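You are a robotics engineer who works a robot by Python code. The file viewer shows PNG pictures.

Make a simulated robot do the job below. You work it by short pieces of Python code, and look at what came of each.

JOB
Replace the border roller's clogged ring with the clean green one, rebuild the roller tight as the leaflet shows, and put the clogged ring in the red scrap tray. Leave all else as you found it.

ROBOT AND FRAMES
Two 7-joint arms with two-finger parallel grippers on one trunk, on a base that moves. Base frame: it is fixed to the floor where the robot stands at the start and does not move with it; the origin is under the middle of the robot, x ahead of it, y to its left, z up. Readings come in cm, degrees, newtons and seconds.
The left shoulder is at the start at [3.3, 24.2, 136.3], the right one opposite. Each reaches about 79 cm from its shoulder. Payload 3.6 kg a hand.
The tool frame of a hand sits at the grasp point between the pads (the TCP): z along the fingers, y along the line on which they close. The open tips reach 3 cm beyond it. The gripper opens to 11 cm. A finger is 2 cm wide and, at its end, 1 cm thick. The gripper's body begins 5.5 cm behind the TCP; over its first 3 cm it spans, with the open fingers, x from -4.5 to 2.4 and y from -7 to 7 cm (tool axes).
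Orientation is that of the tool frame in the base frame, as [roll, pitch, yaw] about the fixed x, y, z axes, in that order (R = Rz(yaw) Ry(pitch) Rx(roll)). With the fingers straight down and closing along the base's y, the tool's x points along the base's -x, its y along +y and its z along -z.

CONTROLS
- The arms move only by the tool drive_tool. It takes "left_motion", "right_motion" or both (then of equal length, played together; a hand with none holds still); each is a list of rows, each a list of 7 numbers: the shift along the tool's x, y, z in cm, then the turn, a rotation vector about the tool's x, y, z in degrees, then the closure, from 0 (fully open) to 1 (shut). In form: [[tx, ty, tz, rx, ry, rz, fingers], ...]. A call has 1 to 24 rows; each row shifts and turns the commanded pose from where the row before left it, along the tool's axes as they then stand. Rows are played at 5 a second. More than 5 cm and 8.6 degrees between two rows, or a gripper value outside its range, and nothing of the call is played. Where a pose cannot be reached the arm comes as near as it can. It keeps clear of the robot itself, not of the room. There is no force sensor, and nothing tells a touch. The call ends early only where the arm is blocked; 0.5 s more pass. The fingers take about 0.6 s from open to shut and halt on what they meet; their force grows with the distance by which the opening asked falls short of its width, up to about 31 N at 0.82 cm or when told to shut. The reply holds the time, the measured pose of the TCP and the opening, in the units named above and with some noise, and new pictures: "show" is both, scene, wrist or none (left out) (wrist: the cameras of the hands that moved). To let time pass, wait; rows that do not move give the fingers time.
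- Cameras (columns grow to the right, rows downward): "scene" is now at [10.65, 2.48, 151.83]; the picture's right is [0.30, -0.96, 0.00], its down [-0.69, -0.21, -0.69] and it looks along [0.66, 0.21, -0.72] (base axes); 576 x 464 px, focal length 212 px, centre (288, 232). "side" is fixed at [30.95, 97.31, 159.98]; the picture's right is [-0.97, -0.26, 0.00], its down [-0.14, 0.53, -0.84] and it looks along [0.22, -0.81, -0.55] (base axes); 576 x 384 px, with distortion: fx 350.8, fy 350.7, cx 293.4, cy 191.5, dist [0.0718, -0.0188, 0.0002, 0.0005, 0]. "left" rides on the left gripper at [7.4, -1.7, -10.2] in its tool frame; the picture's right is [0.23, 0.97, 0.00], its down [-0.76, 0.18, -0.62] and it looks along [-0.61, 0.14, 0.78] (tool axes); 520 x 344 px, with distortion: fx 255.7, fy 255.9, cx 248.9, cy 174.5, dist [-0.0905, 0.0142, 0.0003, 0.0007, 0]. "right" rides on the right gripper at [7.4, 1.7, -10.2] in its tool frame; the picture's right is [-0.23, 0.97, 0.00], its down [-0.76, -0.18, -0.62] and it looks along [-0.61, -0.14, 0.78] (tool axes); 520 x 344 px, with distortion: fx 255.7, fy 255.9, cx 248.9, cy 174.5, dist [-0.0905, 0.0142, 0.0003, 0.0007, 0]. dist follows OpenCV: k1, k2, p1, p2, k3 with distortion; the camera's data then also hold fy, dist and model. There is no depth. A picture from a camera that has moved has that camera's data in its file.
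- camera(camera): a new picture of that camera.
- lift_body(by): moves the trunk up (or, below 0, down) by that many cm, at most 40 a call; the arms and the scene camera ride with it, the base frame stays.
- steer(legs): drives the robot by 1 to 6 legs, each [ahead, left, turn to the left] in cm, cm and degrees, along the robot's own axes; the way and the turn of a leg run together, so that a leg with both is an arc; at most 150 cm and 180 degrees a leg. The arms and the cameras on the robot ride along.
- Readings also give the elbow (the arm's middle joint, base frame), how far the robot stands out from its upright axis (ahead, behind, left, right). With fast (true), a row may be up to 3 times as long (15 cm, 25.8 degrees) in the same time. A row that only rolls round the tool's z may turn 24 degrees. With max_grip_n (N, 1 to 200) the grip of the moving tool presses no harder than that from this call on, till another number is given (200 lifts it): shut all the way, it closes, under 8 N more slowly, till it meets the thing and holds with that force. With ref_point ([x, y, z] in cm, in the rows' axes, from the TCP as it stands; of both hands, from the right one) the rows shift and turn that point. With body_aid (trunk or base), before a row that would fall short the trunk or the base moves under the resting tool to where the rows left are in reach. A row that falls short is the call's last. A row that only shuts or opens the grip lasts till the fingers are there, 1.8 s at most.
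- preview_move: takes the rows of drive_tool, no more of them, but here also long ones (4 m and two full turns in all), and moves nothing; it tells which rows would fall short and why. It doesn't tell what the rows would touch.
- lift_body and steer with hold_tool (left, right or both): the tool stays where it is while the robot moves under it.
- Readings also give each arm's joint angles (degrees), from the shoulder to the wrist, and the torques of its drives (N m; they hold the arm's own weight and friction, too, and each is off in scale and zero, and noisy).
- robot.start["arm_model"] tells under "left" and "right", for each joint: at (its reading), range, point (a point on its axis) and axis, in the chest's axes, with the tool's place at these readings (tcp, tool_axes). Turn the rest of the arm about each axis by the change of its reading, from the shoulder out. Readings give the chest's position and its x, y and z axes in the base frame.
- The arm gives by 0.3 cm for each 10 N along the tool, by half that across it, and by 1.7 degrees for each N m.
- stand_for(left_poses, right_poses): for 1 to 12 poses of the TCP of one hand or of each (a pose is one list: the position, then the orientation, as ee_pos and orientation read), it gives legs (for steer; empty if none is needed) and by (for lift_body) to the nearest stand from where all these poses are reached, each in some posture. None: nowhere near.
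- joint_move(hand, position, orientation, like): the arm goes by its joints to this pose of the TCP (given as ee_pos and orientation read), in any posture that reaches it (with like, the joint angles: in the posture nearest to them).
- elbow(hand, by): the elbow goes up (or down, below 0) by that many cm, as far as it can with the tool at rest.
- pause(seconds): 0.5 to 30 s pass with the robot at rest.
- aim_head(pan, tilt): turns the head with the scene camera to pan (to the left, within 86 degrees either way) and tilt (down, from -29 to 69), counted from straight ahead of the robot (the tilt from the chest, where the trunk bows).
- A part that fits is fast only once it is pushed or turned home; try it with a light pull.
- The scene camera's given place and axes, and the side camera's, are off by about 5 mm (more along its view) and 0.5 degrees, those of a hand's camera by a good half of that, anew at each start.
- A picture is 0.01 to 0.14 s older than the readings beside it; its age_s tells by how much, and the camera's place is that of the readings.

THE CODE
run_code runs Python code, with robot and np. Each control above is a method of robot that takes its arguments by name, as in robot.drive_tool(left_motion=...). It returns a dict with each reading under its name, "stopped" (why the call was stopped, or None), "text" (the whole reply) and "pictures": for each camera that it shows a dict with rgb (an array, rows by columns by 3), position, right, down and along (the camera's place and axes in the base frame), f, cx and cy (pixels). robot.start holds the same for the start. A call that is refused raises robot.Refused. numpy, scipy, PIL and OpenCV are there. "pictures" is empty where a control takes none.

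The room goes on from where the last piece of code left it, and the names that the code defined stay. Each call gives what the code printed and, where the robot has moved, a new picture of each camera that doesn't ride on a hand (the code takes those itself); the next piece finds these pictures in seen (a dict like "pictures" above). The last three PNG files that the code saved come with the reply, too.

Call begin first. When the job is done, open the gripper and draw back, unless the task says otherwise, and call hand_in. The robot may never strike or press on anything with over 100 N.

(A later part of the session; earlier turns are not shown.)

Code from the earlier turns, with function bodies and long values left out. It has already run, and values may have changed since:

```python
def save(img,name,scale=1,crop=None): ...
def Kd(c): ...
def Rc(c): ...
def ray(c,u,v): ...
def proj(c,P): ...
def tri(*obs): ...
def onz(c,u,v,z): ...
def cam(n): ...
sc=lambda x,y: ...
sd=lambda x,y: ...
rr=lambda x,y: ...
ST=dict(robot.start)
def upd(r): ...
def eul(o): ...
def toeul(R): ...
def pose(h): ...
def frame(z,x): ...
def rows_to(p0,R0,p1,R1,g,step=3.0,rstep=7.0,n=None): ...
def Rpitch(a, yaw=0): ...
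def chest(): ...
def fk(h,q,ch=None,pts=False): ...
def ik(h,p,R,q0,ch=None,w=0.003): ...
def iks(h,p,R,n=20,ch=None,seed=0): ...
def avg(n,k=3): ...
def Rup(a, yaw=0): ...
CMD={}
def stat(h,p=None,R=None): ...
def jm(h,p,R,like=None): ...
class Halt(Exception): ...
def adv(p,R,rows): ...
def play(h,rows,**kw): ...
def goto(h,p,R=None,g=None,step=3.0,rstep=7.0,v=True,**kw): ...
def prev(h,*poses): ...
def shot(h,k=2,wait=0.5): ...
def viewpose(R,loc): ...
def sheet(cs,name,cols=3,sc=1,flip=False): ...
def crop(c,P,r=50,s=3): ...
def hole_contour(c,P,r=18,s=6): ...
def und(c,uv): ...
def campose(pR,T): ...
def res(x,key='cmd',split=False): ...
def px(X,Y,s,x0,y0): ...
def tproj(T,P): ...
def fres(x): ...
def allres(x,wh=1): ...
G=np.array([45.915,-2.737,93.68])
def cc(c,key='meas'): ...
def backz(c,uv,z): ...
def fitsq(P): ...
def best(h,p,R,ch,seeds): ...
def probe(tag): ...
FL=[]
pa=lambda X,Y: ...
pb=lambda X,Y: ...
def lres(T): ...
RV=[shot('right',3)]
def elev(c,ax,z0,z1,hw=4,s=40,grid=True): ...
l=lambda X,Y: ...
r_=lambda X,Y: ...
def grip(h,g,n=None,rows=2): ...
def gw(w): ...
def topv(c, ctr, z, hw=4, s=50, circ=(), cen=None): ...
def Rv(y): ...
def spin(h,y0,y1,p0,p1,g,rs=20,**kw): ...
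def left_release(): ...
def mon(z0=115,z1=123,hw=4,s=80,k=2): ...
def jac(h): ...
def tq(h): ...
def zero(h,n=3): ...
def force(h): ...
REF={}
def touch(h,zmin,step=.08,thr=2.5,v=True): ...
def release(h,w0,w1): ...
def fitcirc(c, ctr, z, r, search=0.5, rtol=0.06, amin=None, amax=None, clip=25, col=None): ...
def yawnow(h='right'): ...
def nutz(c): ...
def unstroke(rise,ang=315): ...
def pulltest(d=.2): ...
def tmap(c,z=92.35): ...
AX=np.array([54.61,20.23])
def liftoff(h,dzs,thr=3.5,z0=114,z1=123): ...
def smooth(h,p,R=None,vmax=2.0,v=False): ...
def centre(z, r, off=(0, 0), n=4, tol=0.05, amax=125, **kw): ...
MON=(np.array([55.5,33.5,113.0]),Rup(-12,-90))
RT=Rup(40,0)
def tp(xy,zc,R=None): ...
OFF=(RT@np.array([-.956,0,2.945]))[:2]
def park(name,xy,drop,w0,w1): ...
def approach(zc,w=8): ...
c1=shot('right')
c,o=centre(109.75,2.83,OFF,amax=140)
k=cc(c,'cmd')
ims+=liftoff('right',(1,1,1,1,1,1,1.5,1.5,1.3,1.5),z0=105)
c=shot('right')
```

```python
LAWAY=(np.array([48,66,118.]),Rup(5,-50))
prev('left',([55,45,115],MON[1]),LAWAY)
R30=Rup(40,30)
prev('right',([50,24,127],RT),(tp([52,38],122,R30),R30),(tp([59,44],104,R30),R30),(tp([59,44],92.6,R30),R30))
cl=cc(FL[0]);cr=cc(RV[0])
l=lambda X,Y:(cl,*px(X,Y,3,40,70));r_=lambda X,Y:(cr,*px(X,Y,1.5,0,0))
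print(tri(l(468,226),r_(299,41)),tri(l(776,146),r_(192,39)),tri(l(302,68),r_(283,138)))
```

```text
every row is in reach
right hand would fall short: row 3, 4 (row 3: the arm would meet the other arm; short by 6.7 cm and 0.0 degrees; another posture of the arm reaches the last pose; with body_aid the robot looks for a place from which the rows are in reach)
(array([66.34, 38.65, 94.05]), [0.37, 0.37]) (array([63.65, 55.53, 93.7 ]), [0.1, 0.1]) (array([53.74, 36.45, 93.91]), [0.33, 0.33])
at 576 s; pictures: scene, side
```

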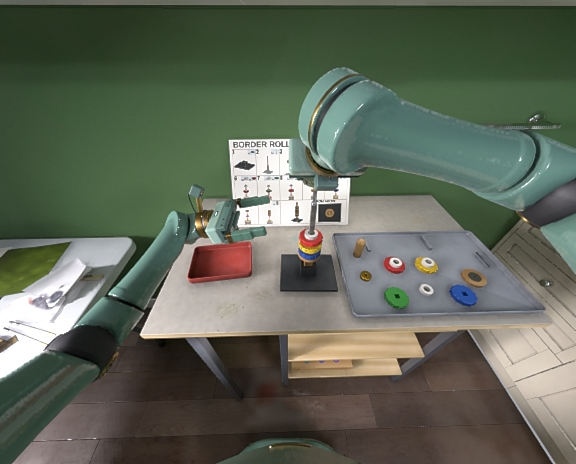

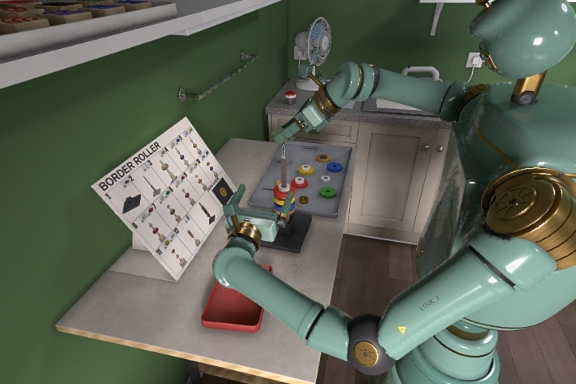

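```python
goto('left',[55,45,115],v=False);goto('left',*LAWAY)
SC=[58.5,45]
prev('right',([50,24,127],RT),(tp([52,38],122,R30),R30),(tp(SC,104,R30),R30),(tp(SC,92.6,R30),R30))
smooth('right',[50,24,127]);smooth('right',tp([52,38],123,R30),R30,v=True);print(ST['right_elbow'])
smooth('right',tp(SC,106,R30),R30,v=True);print(ST['right_elbow'])
c=shot('right');save(c['rgb'],'a.png',2)
```

```text
left p=[ 48.1   65.98 117.89] w=10.97 q=[  5  47  27 102 140 -79 146] err=[ 0.1  -0.02 -0.11] [0.  0.1 0. ] tq [7.96, 12.57, 3.69, 3.47, 0.58, 0.52, 0.04]
every row is in reach
right p=[ 50.68  37.08 125.36] w=5.84 q=[  90    2  -67  102   80 -109  -86] err=[ 0.1  -0.1  -0.27] [-0.2  0.3  0. ] tq [13.28, 0.06, 7.13, 1.54, -0.61, 0.04, -0.05]
[39.2, 3.23, 126.37]
right p=[ 57.14  44.23 108.22] w=5.84 q=[  76   -8  -80   74   50  -77 -101] err=[ 0.06  0.05 -0.41] [-0.2  0.2  0. ] tq [13.96, -2.71, 6.62, 3.34, -0.56, 0.15, 0.0]
[36.58, 8.87, 118.48]
at 587 s; pictures: scene, side, a.png
```

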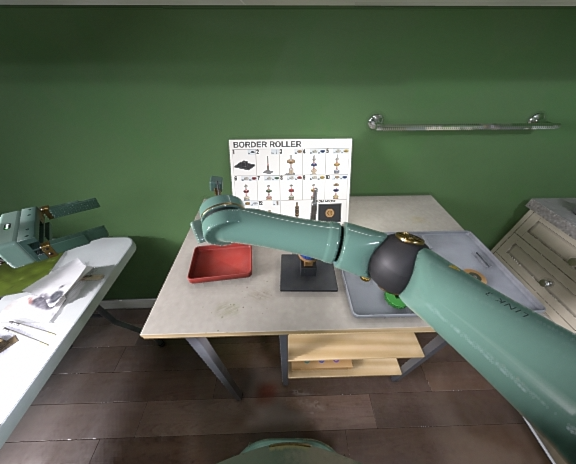

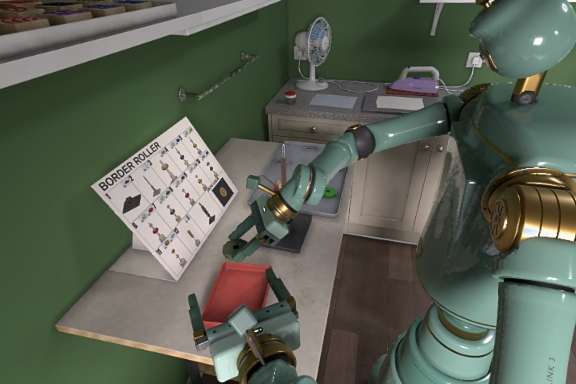

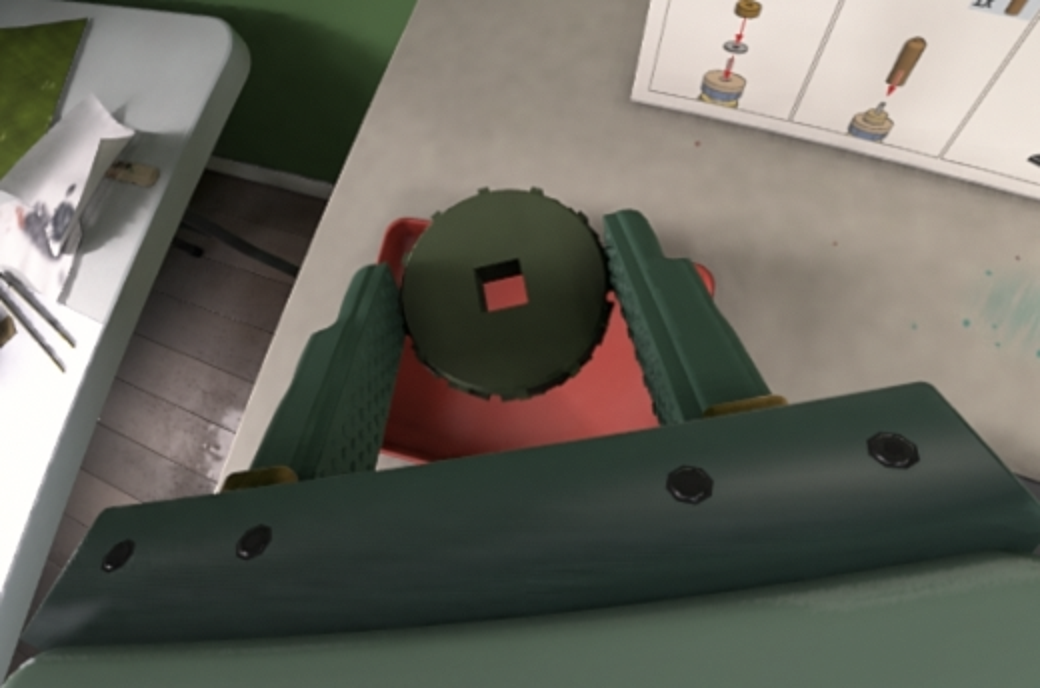

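```python
smooth('right',tp(SC,96,R30),R30);smooth('right',tp(SC,93.5,R30),R30,v=True)
print(touch('right',tp(SC,92.1,R30)[2],step=.1,thr=3.2));stat('right')
c=shot('right');save(c['rgb'],'a.png',2)
```

```text
right p=[57.02 43.79 96.13] w=5.84 q=[  66  -10  -89   63   35  -60 -101] err=[-0.06 -0.39  0.  ] [-0.2  0.2 -0.1] tq [14.6, -5.62, 5.6, 3.48, -0.29, 0.11, -0.09]
[(96.03, [1.4, 0.7, -1.1]), (95.93, [1.4, 1.7, -1.6]), (95.83, [0.8, 1.2, -1.5]), (95.73, [0.8, 0.9, -1.2]), (95.63, [0.0, 1.3, -0.7]), (95.53, [1.3, 2.1, -1.4]), (95.43, [0.0, -0.8, -0.7]), (95.33, [-2.3, -1.1, -1.0]), (95.23, [0.3, 1.1, -4.7])]
True
right p=[56.94 44.13 95.15] w=5.84 q=[  65  -11  -90   61   34  -58 -101] err=[-0.14 -0.05 -0.08] [ 0.   0.1 -0.1] tq [12.12, -4.8, 4.64, 2.42, 0.08, 0.1, -0.08]
at 597 s; pictures: scene, side, a.png
```

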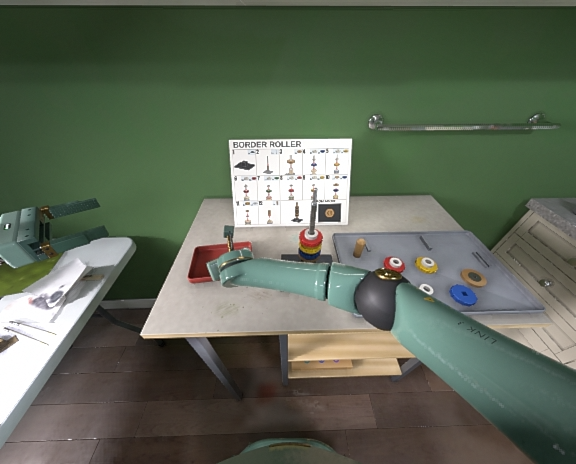

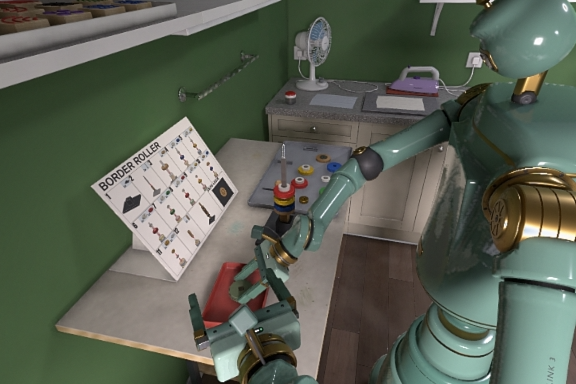

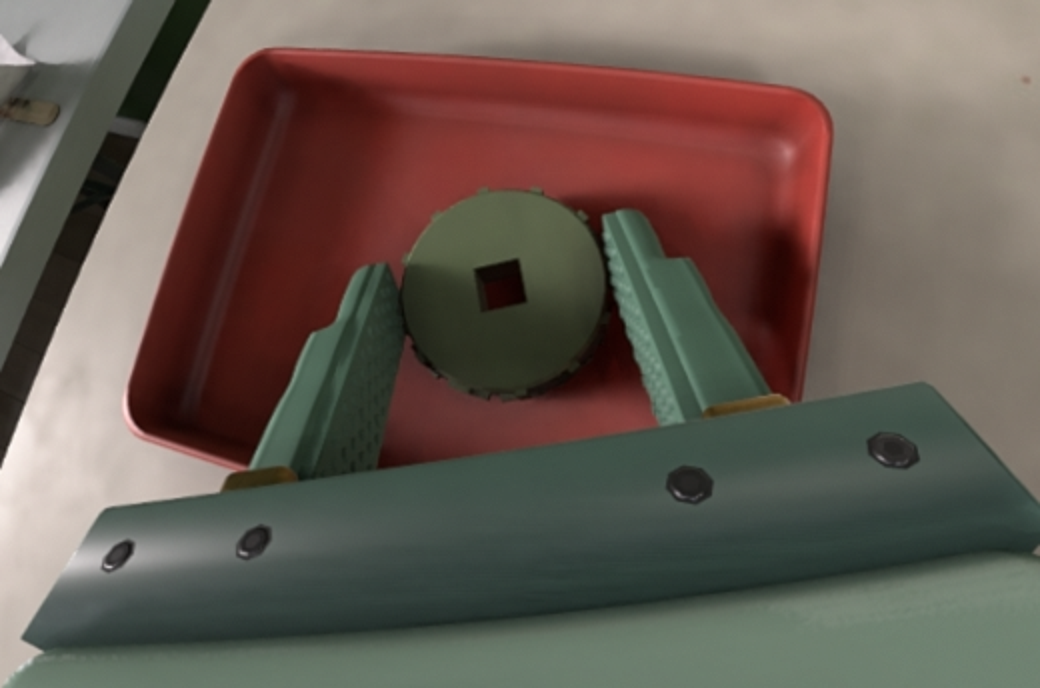

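```python
goto('right',CMD['right'][0]+[0,0,.12],v=False);release('right',5.85,7.3)
smooth('right',tp(SC,106,R30),R30);c1=shot('right')
smooth('right',tp([50,38],124,R30),R30,vmax=3);goto('right',[46,22,127],RT,v=False);goto('right',[48,-3,120],RT)
goto('left',[55,45,115],MON[1],v=False);goto('left',*MON)
prev('right',(tp(G[:2],100),RT),(tp(G[:2],92.6),RT))
goto('right',tp(G[:2],99),RT,g=gw(7.6));goto('right',tp(G[:2],95),RT,step=1.5)
c=shot('right');k=cc(c,'cmd');print(fitsq(backz(k,hole_contour(k,G,r=25),93.72)))
sheet([c1,c],'a.png',cols=2,sc=1.5)
```

```text
right p=[ 47.83  -2.93 120.11] w=7.27 q=[ 76  73 -58 140  82 -98 -86] err=[-0.17  0.07  0.11] [-0.2 -0.  -0.1] tq [8.44, 2.66, 5.31, -0.44, -0.49, -0.17, -0.03]
left p=[ 55.71  33.43 113.13] w=10.97 q=[ 39  13 -14  74 146 -92 130] err=[ 0.21 -0.07  0.13] [-0.1  0.  -0.1] tq [15.65, 1.37, 1.36, 5.12, 0.79, 0.4, 0.05]
every row is in reach
right p=[ 44.15  -2.84 101.81] w=7.57 q=[ 46  74 -73 139  30 -78 -76] err=[-0.12 -0.1   0.18] [-0.2 -0.  -0.1] tq [6.45, 5.81, 4.88, 3.38, -0.61, -0.15, -0.04]
right p=[44.29 -2.7  97.67] w=7.57 q=[ 42  71 -76 134  22 -74 -75] err=[0.02 0.04 0.04] [-0.2 -0.  -0.1] tq [6.85, 6.5, 5.21, 3.75, -0.54, -0.07, 0.0]
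(array([45.94167089, -2.73978117]), np.float64(1.2394064246222085), np.float64(1.4013030451290547), np.float64(0.006853231251826084))
at 616 s; pictures: scene, side, a.png
```

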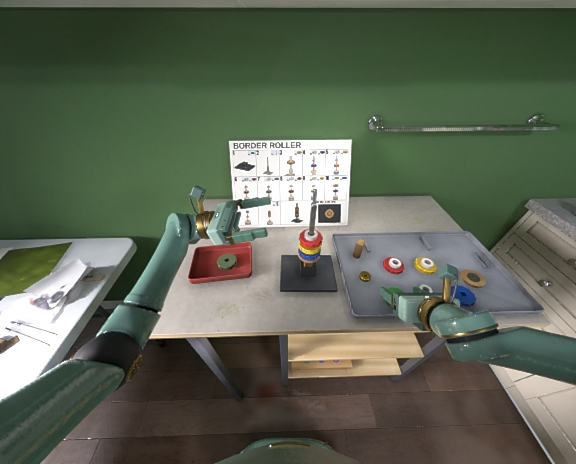

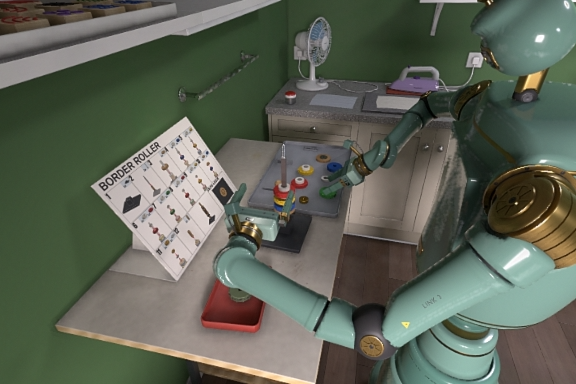

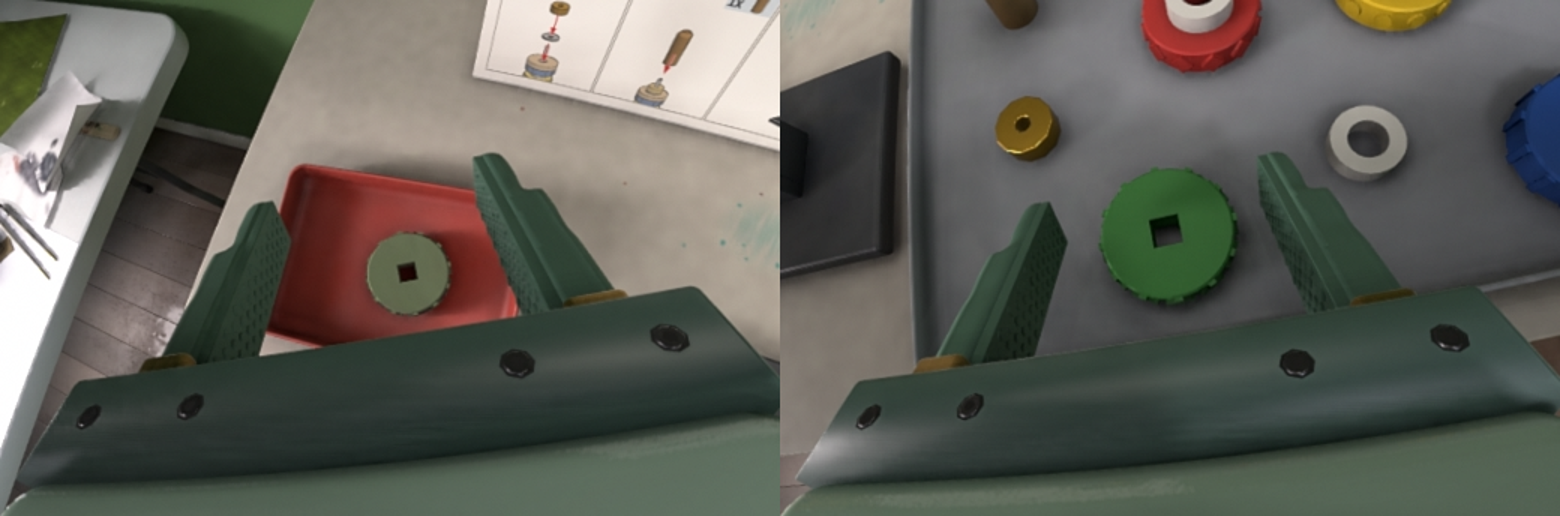

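```python
Rg=Rup(40,1.2)
goto('right',tp(G[:2],93.0,Rg),Rg,step=1)
print(touch('right',tp(G[:2],92.1)[2],thr=3));goto('right',CMD['right'][0]+[0,0,.3],v=False)
def centre_hole(P,n=4,tol=.04):
    for i in range(n):
        c=shot('right',1);k=cc(c,'cmd');p,R=CMD['right'];tgt=(p+R@np.array([-.956,0,2.945]))[:2]
        xy,sz,ya,e=fitsq(backz(k,hole_contour(k,[*tgt,P],r=28),P));er=xy-tgt;print(' err',er.round(3),round(sz,3),round(ya,1))
        if np.linalg.norm(er)<tol or i==n-1:break
        goto('right',p+np.r_[er*.7,0],v=False)
centre_hole(93.72);stat('right');print('corner z',CMD['right'][0][2]-2.63)
grip('right',gw(6.8));zero('right',2)
print(grip('right',1,7,3),grip('right',1,18,2),force('right'));c0=shot('right');ZG=CMD['right'][0][2]
smooth('right',CMD['right'][0]+[0,0,6]);c=shot('right');REF['green_held']=c
sheet([c0,c],'a.png',cols=2,sc=1.5)
for nm,cx,dz in(('green',c,93.72-ZG),('clog',REF['clog_off'],109.75-111.375),('blue',REF['blue_off'],116.65-118.45)):
    k=cc(cx,'cmd');p,R=cx['cmd'];tgt=(p+R@np.array([-.956,0,2.945])) if nm!='blue' else p;zt=p[2]+dz
    print(nm,fitcirc(k,tgt[:2],zt,2.82,amax=140)[:2],tgt.round(2))
    if nm=='green':print(fitsq(backz(k,hole_contour(k,[*tgt[:2],zt],r=28),zt)))
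```

```text
right p=[44.24 -2.71 95.56] w=7.57 q=[ 40  70 -77 131  17 -70 -75] err=[-0.03  0.06 -0.07] [-0.1  0.1 -0.2] tq [7.09, 5.66, 5.42, 3.52, -0.44, -0.08, -0.03]
[(95.55, [1.2, 0.5, -0.6]), (95.47, [1.7, 0.5, -1.7]), (95.39, [-1.5, -0.0, 1.0]), (95.31, [2.0, 0.8, -1.7]), (95.23, [2.1, 0.6, -2.2]), (95.15, [2.0, 0.4, -4.8])]
True
 err [-0.01   0.062] 1.282 1.9
 err [0.092 0.058] 1.279 2.0
 err [-0.025  0.05 ] 1.271 2.1
 err [-0.02  0.05] 1.272 1.9
right p=[44.34 -2.81 95.37] w=7.57 q=[ 40  69 -77 130  17 -70 -75] err=[ 0.03 -0.16 -0.08] [-0.1  0.3 -0.2] tq [6.41, 5.91, 5.37, 3.81, -0.51, -0.23, 0.01]
corner z 92.81534799814861
5.85 5.85 [ 0.  -0.2 -0.4]
green (array([45.9735794 , -2.57379372]), np.float64(2.807489359117005)) [45.96 -2.62 98.82]
(array([45.95083706, -2.5643925 ]), np.float64(1.198084160301194), np.float64(1.9998243094190897), np.float64(0.15881234305779313))
clog (array([54.7772168, 20.2645723]), np.float64(2.833069034802233)) [ 54.68  20.25 123.05]
blue (array([54.62715701, 20.17836478]), np.float64(2.8134635696414234)) [ 54.72  20.14 125.45]
at 633 s; pictures: scene, side, a.png
```

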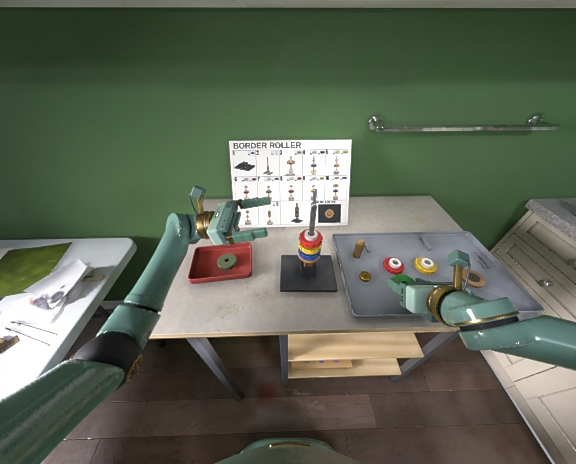

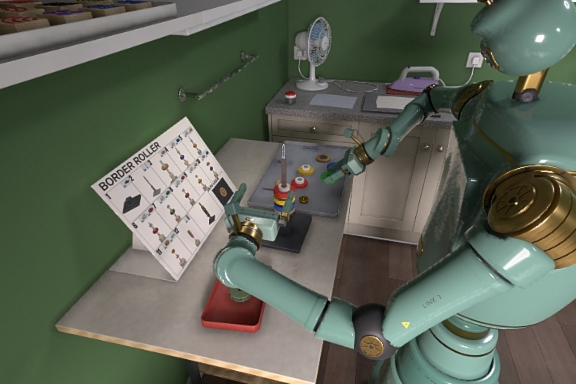

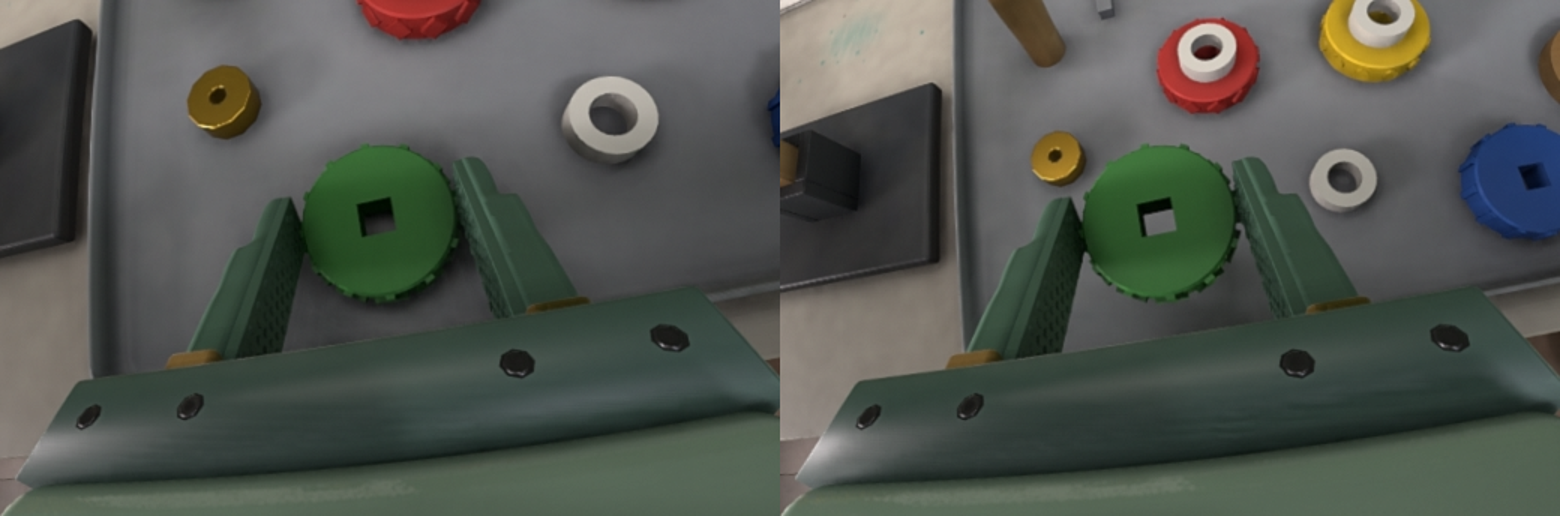

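```python
smooth('right',[46,-3,116],RT,vmax=2.5);smooth('right',tp(AX-[2,8],124),RT,vmax=2.5);smooth('right',tp(AX,123),RT);smooth('right',tp(AX,121.9),RT,v=True)
c=shot('right',3);k=cc(c,'cmd');p=CMD['right'][0];DZT=93.72-ZG
def gridim(im,s=20):
    im=im.copy();im[::s*2,::3]=(255,255,0);im[::3,::s*2]=(255,255,0);return im
a=topv(cc(REF['sp_on'],'cmd'),AX,117.25,hw=1.25,s=200);b=topv(cc(REF['clog_off'],'cmd'),AX,REF['clog_off']['cmd'][0][2]-1.62,hw=1.25,s=200);d=topv(k,AX,p[2]+DZT,hw=1.25,s=200)
sheet([gridim(a),gridim(b),gridim(d)],'a.png')
save(c['rgb'],'b.png',4,(130,40,390,240));save(mon(116,124,s=80),'c.png')
```

```text
right p=[ 52.98  20.3  124.4 ] w=5.85 q=[  95   23  -75  116   92 -128  -52] err=[ 0.01  0.07 -0.13] [ 0.  -0.1  0.1] tq [14.04, -0.63, 6.89, -0.18, -0.59, -0.43, 0.02]
at 642 s; pictures: scene, side, a.png, b.png, c.png
```

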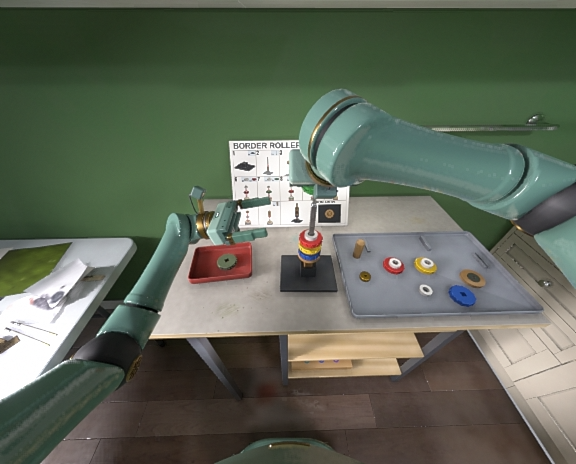

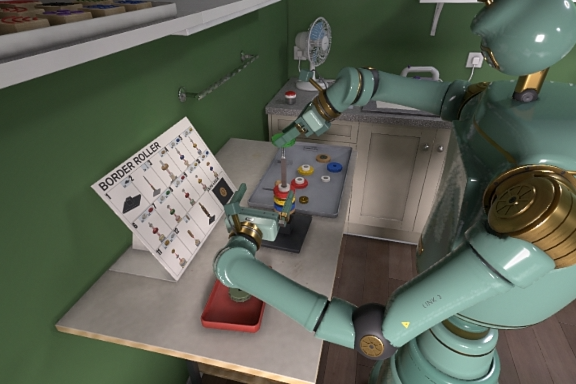

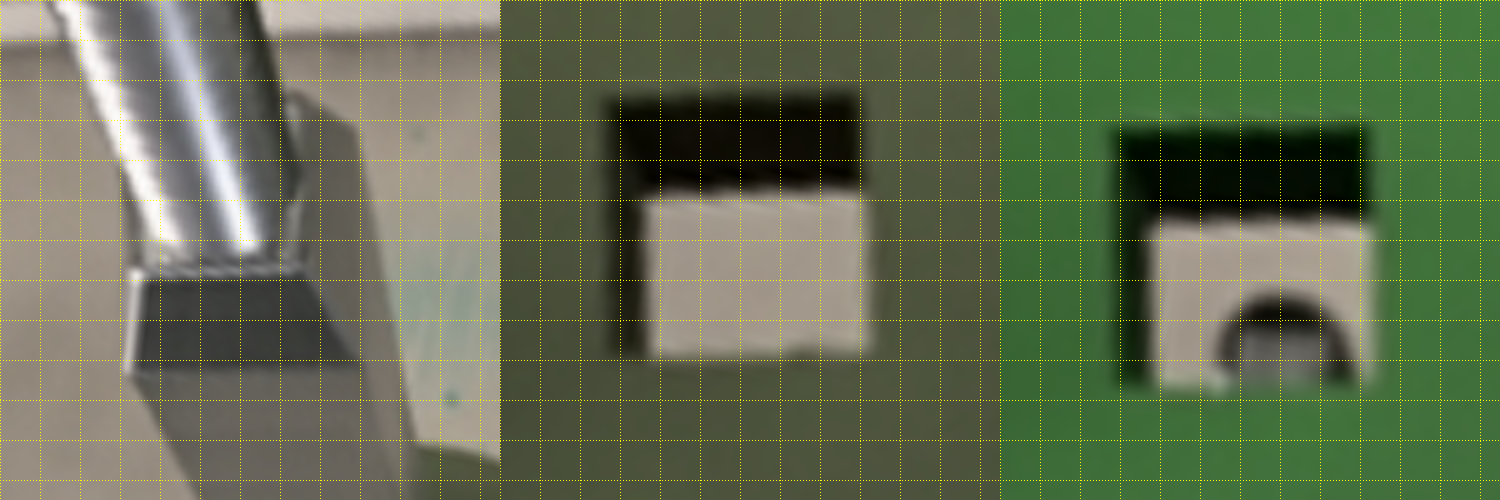

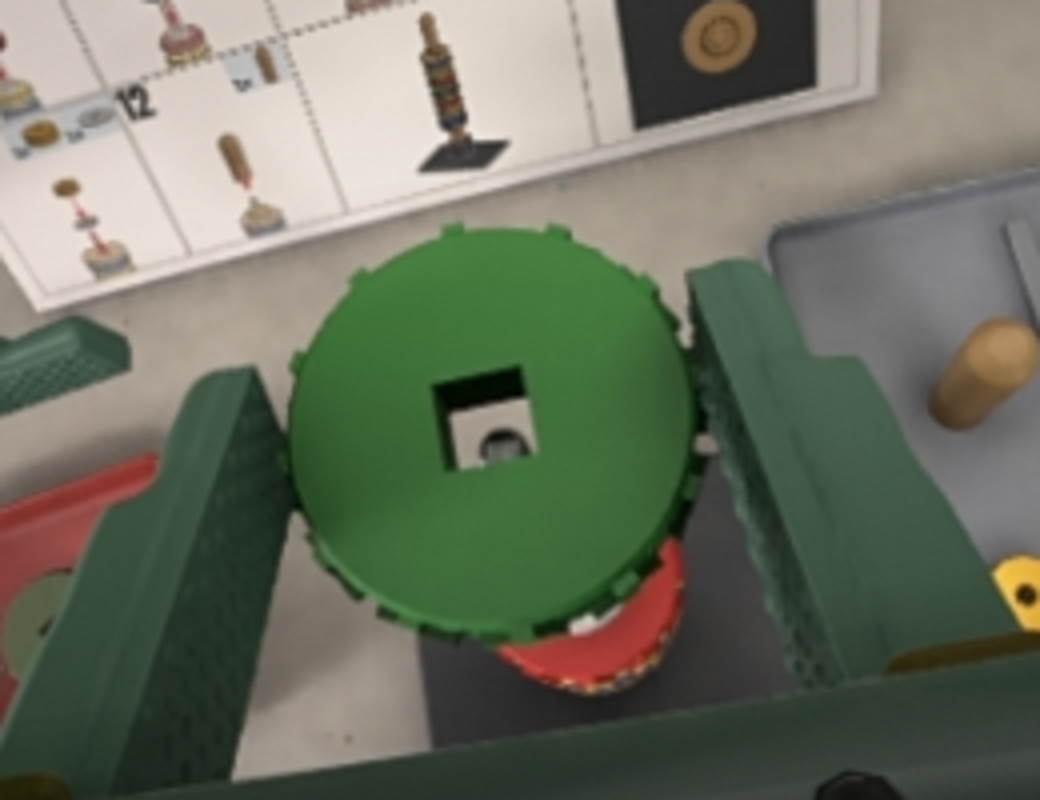

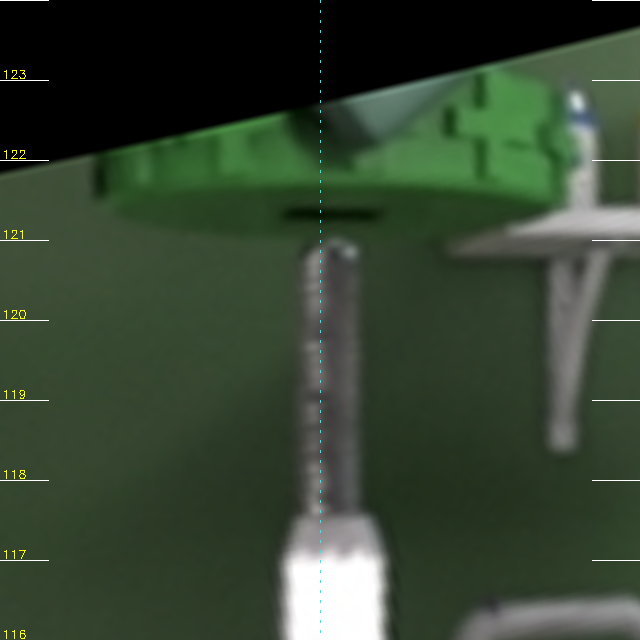

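```python
def lower(dzs,thr=4.0,z0=107,z1=123,pics=True):
    ims=[];h='right'
    for dz in dzs:
        goto(h,CMD[h][0]-[0,0,dz],v=False,step=.5);f=force(h);print(CMD[h][0][2].round(2),f,ST[h+'_gripper_width'],end=' | ')
        if pics: ims.append(mon(z0,z1,s=50,k=1))
        if f[2]<-thr: print('CONTACT');return ims,True
    print();return ims,False
zero('right',2)
ims,hit=lower((.3,.3,.4,.8,.8,.8))
c=shot('right',2);k=cc(c,'cmd');p=CMD['right'][0]
a=[gridim(topv(k,AX,p[2]+DZT,hw=1.25,s=200)),gridim(topv(k,AX,121.05,hw=1.25,s=200))]
sheet(a,'a.png',cols=2);save(mon(114,122,s=80),'b.png')
```

```text
124.23 [-0.3 -1.3 -0.3] 5.85 | 123.93 [-0.  -0.9 -0.3] 5.85 | 123.53 [ 1.   0.1 -1. ] 5.85 | 122.73 [ 0.4  0.7 -0.4] 5.85 | 121.93 [-0.8 -1.  -0.3] 5.85 | 121.13 [-1.1 -0.4 -0.3] 5.85 |
at 647 s; pictures: scene, side, a.png, b.png
```

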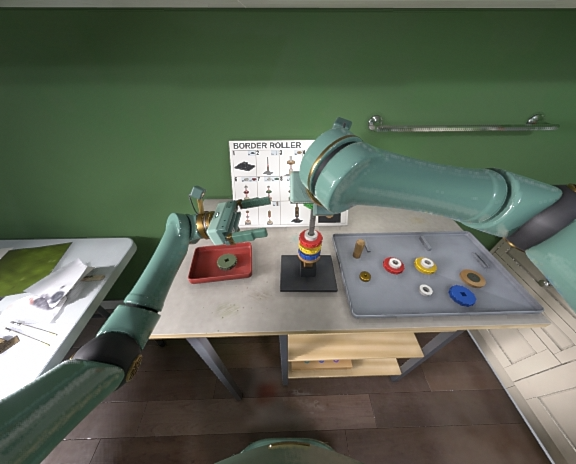

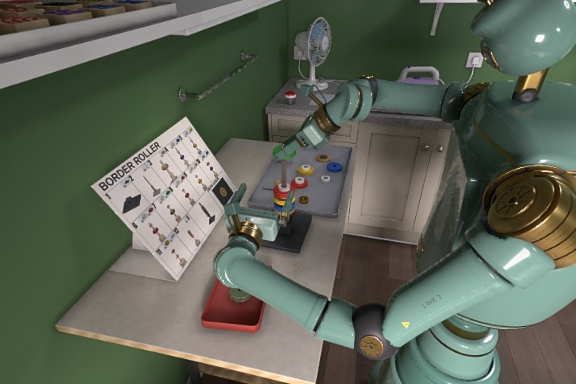

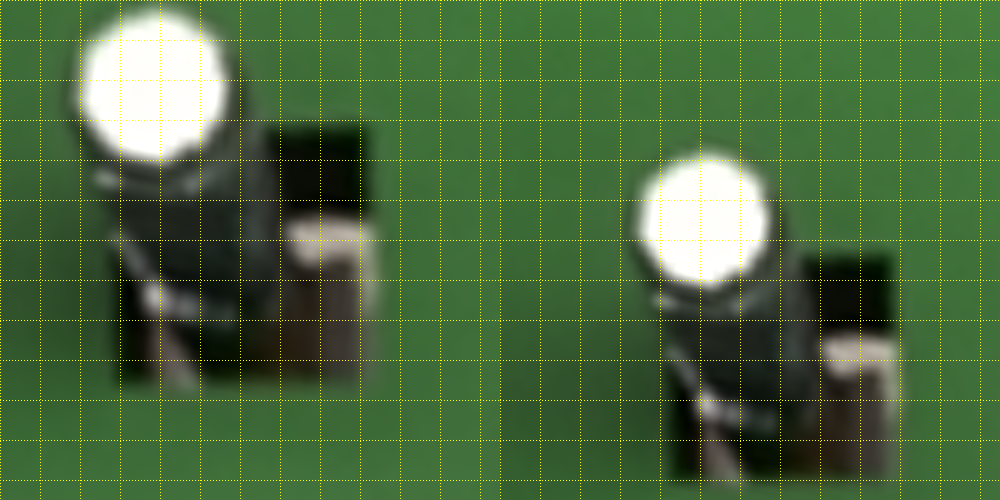

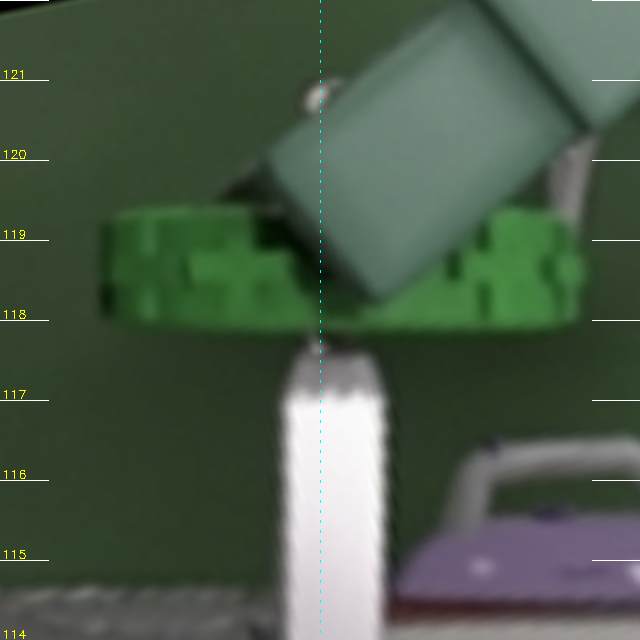

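```python
goto('right',CMD['right'][0]+[.1,.15,0],v=False)
c=shot('right',2);k=cc(c,'cmd');p=CMD['right'][0];print(p,fitcirc(k,AX,121.05,.33,search=.4,rtol=.03)[:2],(p+RT@[-.956,0,2.945])[:2]+[-.03,.035])
save(gridim(topv(k,AX,121.05,hw=1.25,s=200)),'a.png')
zero('right',2)
ims,hit=lower((.3,.2,.2,.2,.2,.3,.4),z0=112)
sheet(ims,'b.png',cols=4)
```

```text
[ 53.06850407  20.38       121.125348  ] (array([54.75, 20.37]), np.float64(0.33)) [54.68  20.415]
120.83 [ 0.5  0.1 -0.3] 5.85 | 120.63 [ 1.3  0.5 -0.9] 5.85 | 120.43 [ 0.6 -0.3 -1.1] 5.85 | 120.23 [-0.1  0.5 -0.4] 5.85 | 120.03 [-0.7 -0.6  0.2] 5.85 | 119.73 [-1.6 -0.8 -0.2] 5.85 | 119.33 [ 0.1  0.1 -0.4] 5.85 |
at 653 s; pictures: scene, side, a.png, b.png
```

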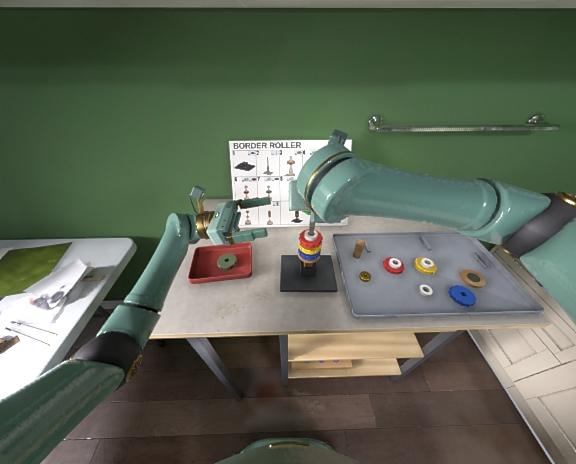

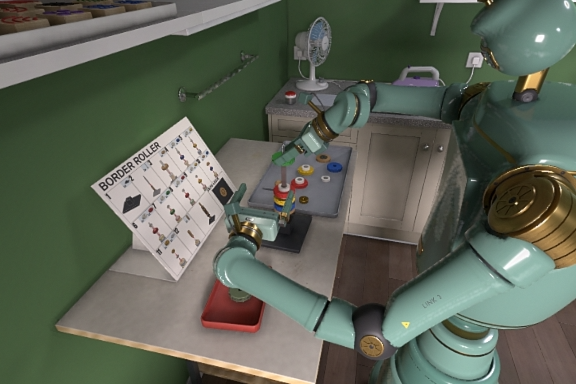

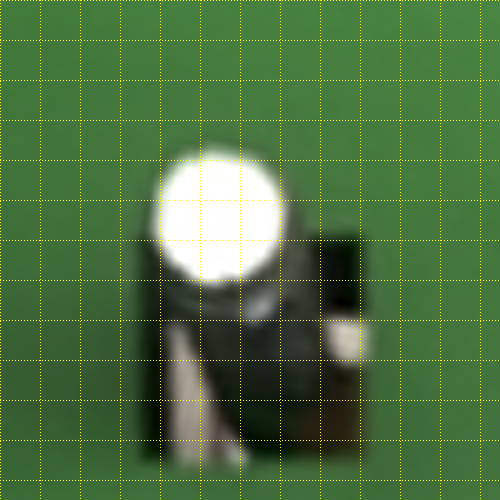

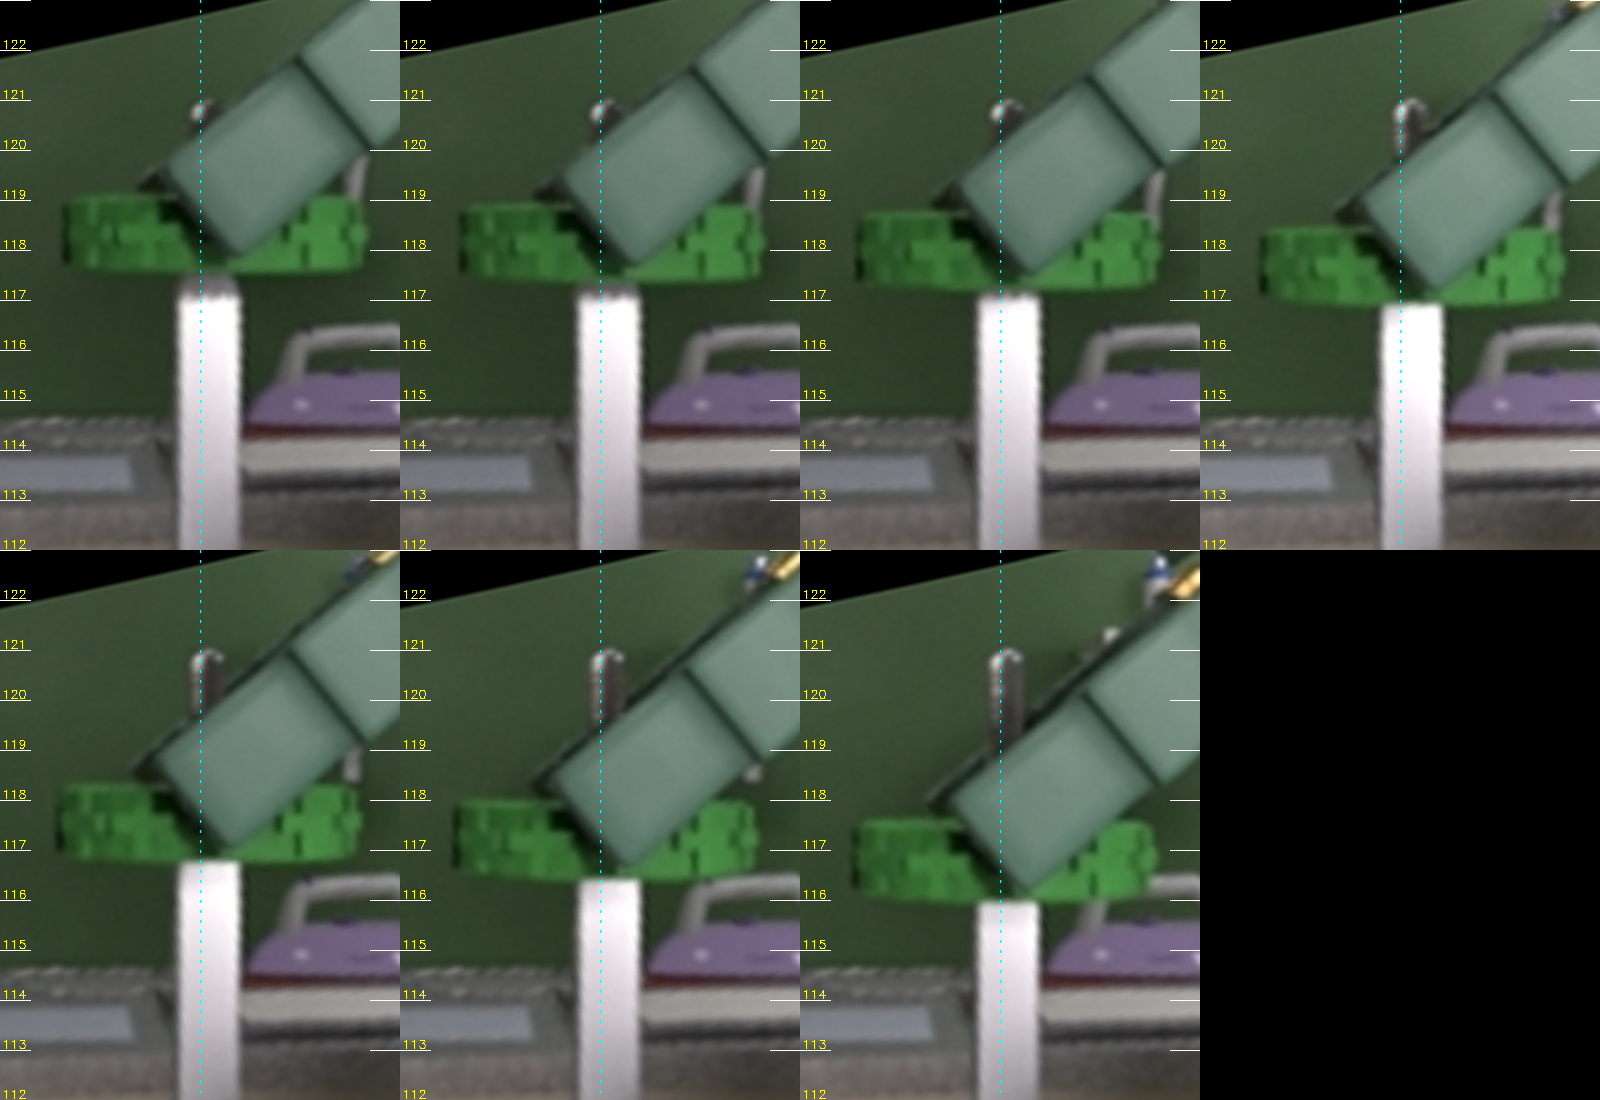

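```python
goto('right',CMD['right'][0]+[-.02,-.08,-.3],v=False)
def down_to(z,step=.6):
    d=CMD['right'][0][2]-z;n=int(np.ceil(d/step));return lower([d/n]*n,pics=False,thr=4.5)[1]
hit=down_to(111.95)
if not hit:
    print(touch('right',110.9,thr=3));goto('right',CMD['right'][0]+[0,0,.1],v=False);release('right',5.85,7.6)
    save(mon(103,123,s=45,hw=6),'a.png');save(shot('right')['rgb'],'b.png',2)
```

```text
118.44 [ 0.7 -0.4 -0.6] 5.85 | 117.85 [ 0.3  0.1 -0.6] 5.85 | 117.26 [-1.5 -0.9  0.4] 5.85 | 116.67 [-1.6 -0.7 -0.2] 5.85 | 116.08 [-1.  -0.   0.2] 5.85 | 115.49 [-1.5 -0.5  0.2] 5.85 | 114.9 [-2.9 -1.3  0.9] 5.85 | 114.31 [-1.2  0.2 -0. ] 5.85 | 113.72 [-1.1  0.2  0.3] 5.85 | 113.13 [-2.2 -0.1  0.7] 5.85 | 112.54 [-1.1 -0.3 -0.4] 5.85 | 111.95 [-1.9  0.2  1. ] 5.85 | 
[(111.87, [-0.5, -0.1, -0.3]), (111.79, [1.6, 1.4, -0.4]), (111.71, [-0.2, -0.1, -0.5]), (111.63, [-0.4, 0.6, -1.6]), (111.55, [-0.7, 0.6, -3.9])]
True
at 668 s; pictures: scene, side, a.png, b.png
```

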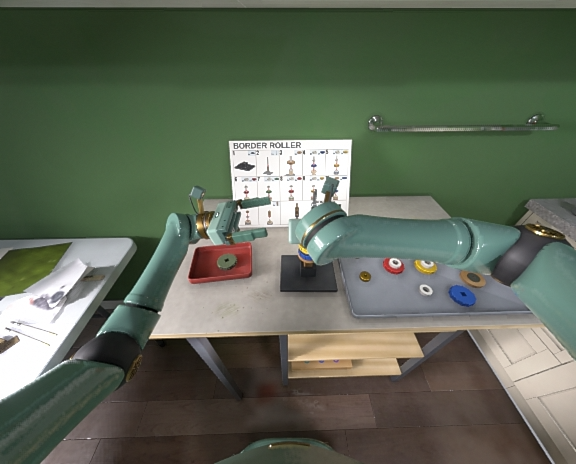

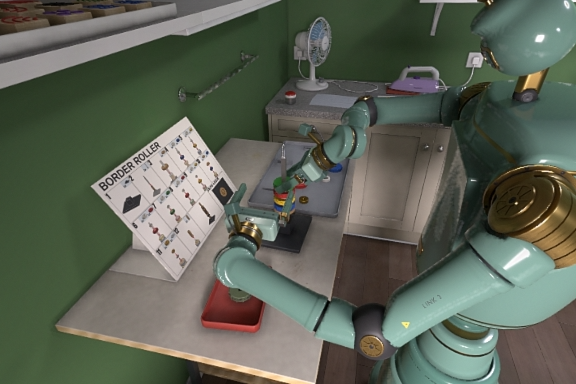

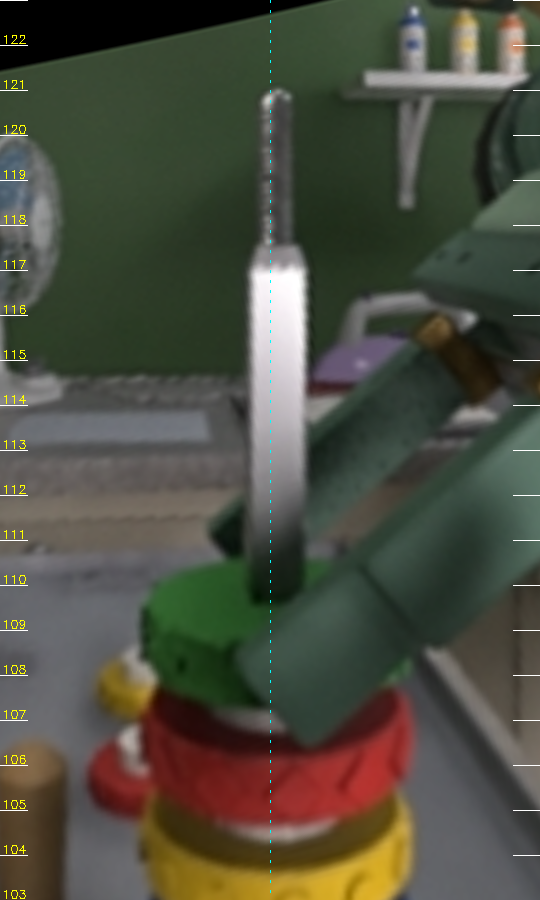

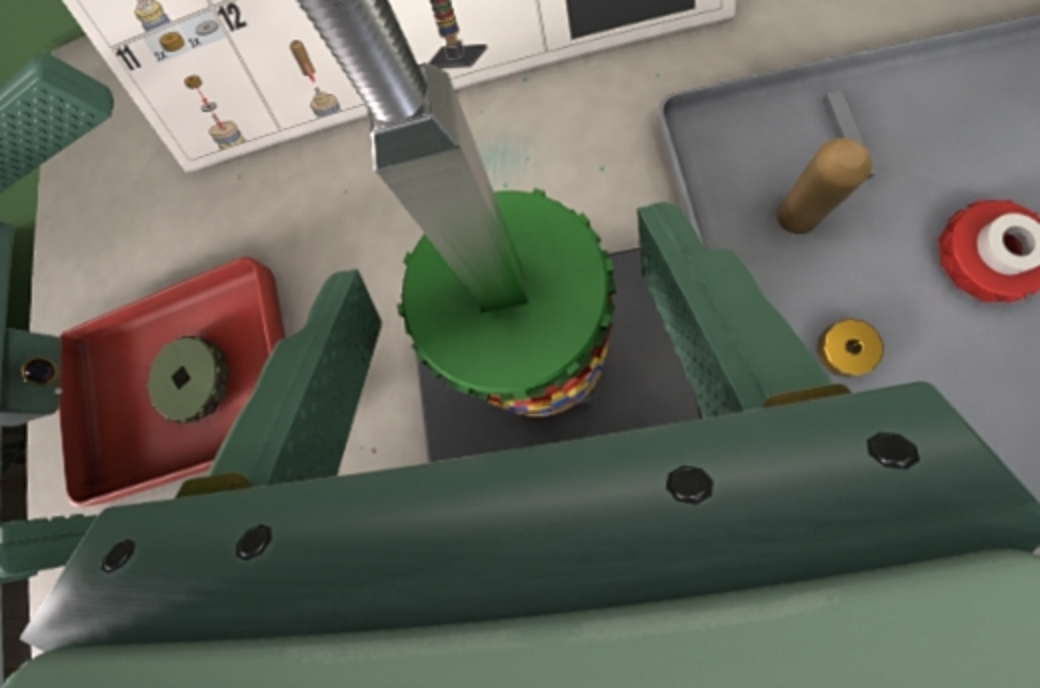

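```python
def retreat():
    p=CMD['right'][0];goto('right',p+[-6.5,0,0.5],step=1.5,v=False);goto('right',[46.5,18,120],v=False);goto('right',[48,-3,119],v=False)
def pick(xy,ztop,r,wopen,wnear,rise=.28,n=18,R=None):
    R=RT if R is None else R
    goto('right',tp(xy,101,R),R,g=gw(wopen),v=False);goto('right',tp(xy,95.5,R),R,step=2,v=False)
    centre(ztop,r,OFF,amax=170,n=2,tol=.12)
    goto('right',[*CMD['right'][0][:2],93.0+2.63],step=1,v=False)
    print(touch('right',92.05+2.63,thr=3.2));goto('right',CMD['right'][0]+[0,0,rise],v=False)
    c,o=centre(ztop,r,OFF,amax=170,tol=.06);stat('right')
    grip('right',gw(wnear));zero('right',1)
    print('grip',grip('right',1,7,3),grip('right',1,n,2),force('right'));zg=CMD['right'][0][2]
    smooth('right',CMD['right'][0]+[0,0,7]);c2=shot('right',2);return zg,c,c2
def held(c,dz,r):
    k=cc(c,'cmd');p,R=c['cmd'];t=(p+R@np.array([-.956,0,2.945]))[:2];o=fitcirc(k,t,p[2]+dz,r,amax=170)
    return (o[0]-p[:2]),o[1]
retreat()
zg,c1,c2=pick([48.5,-12],93.35,1.61,4.8,4.2,n=12)
print(zg,held(c2,93.35-zg,1.61))
sheet([c1,c2],'a.png',cols=2,sc=1.5)
```

```text
centre err [0.133 0.133] r 1.644
 centre err [-0.03   0.033] r 1.627
[(95.55, [3.1, 0.7, -2.8]), (95.47, [0.4, -0.1, -0.7]), (95.39, [0.2, 0.8, -0.4]), (95.31, [0.8, 0.8, -3.5])]
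True
 centre err [0.09  0.126] r 1.648
 centre err [-0.038 -0.029] r 1.649
right p=[ 46.8  -11.85  95.2 ] w=4.83 q=[ 36  79 -70 120  15 -48 -83] err=[-0.21 -0.03 -0.39] [-0.1  0.2  0.1] tq [6.11, 8.61, 5.85, 2.68, -0.3, -0.07, -0.05]
grip 3.16 3.15 [ 0.9  0.2 -0.8]
95.59000000000002 (array([1.62044786, 0.06351203]), np.float64(1.6266376291584175))
at 689 s; pictures: scene, side, a.png
```

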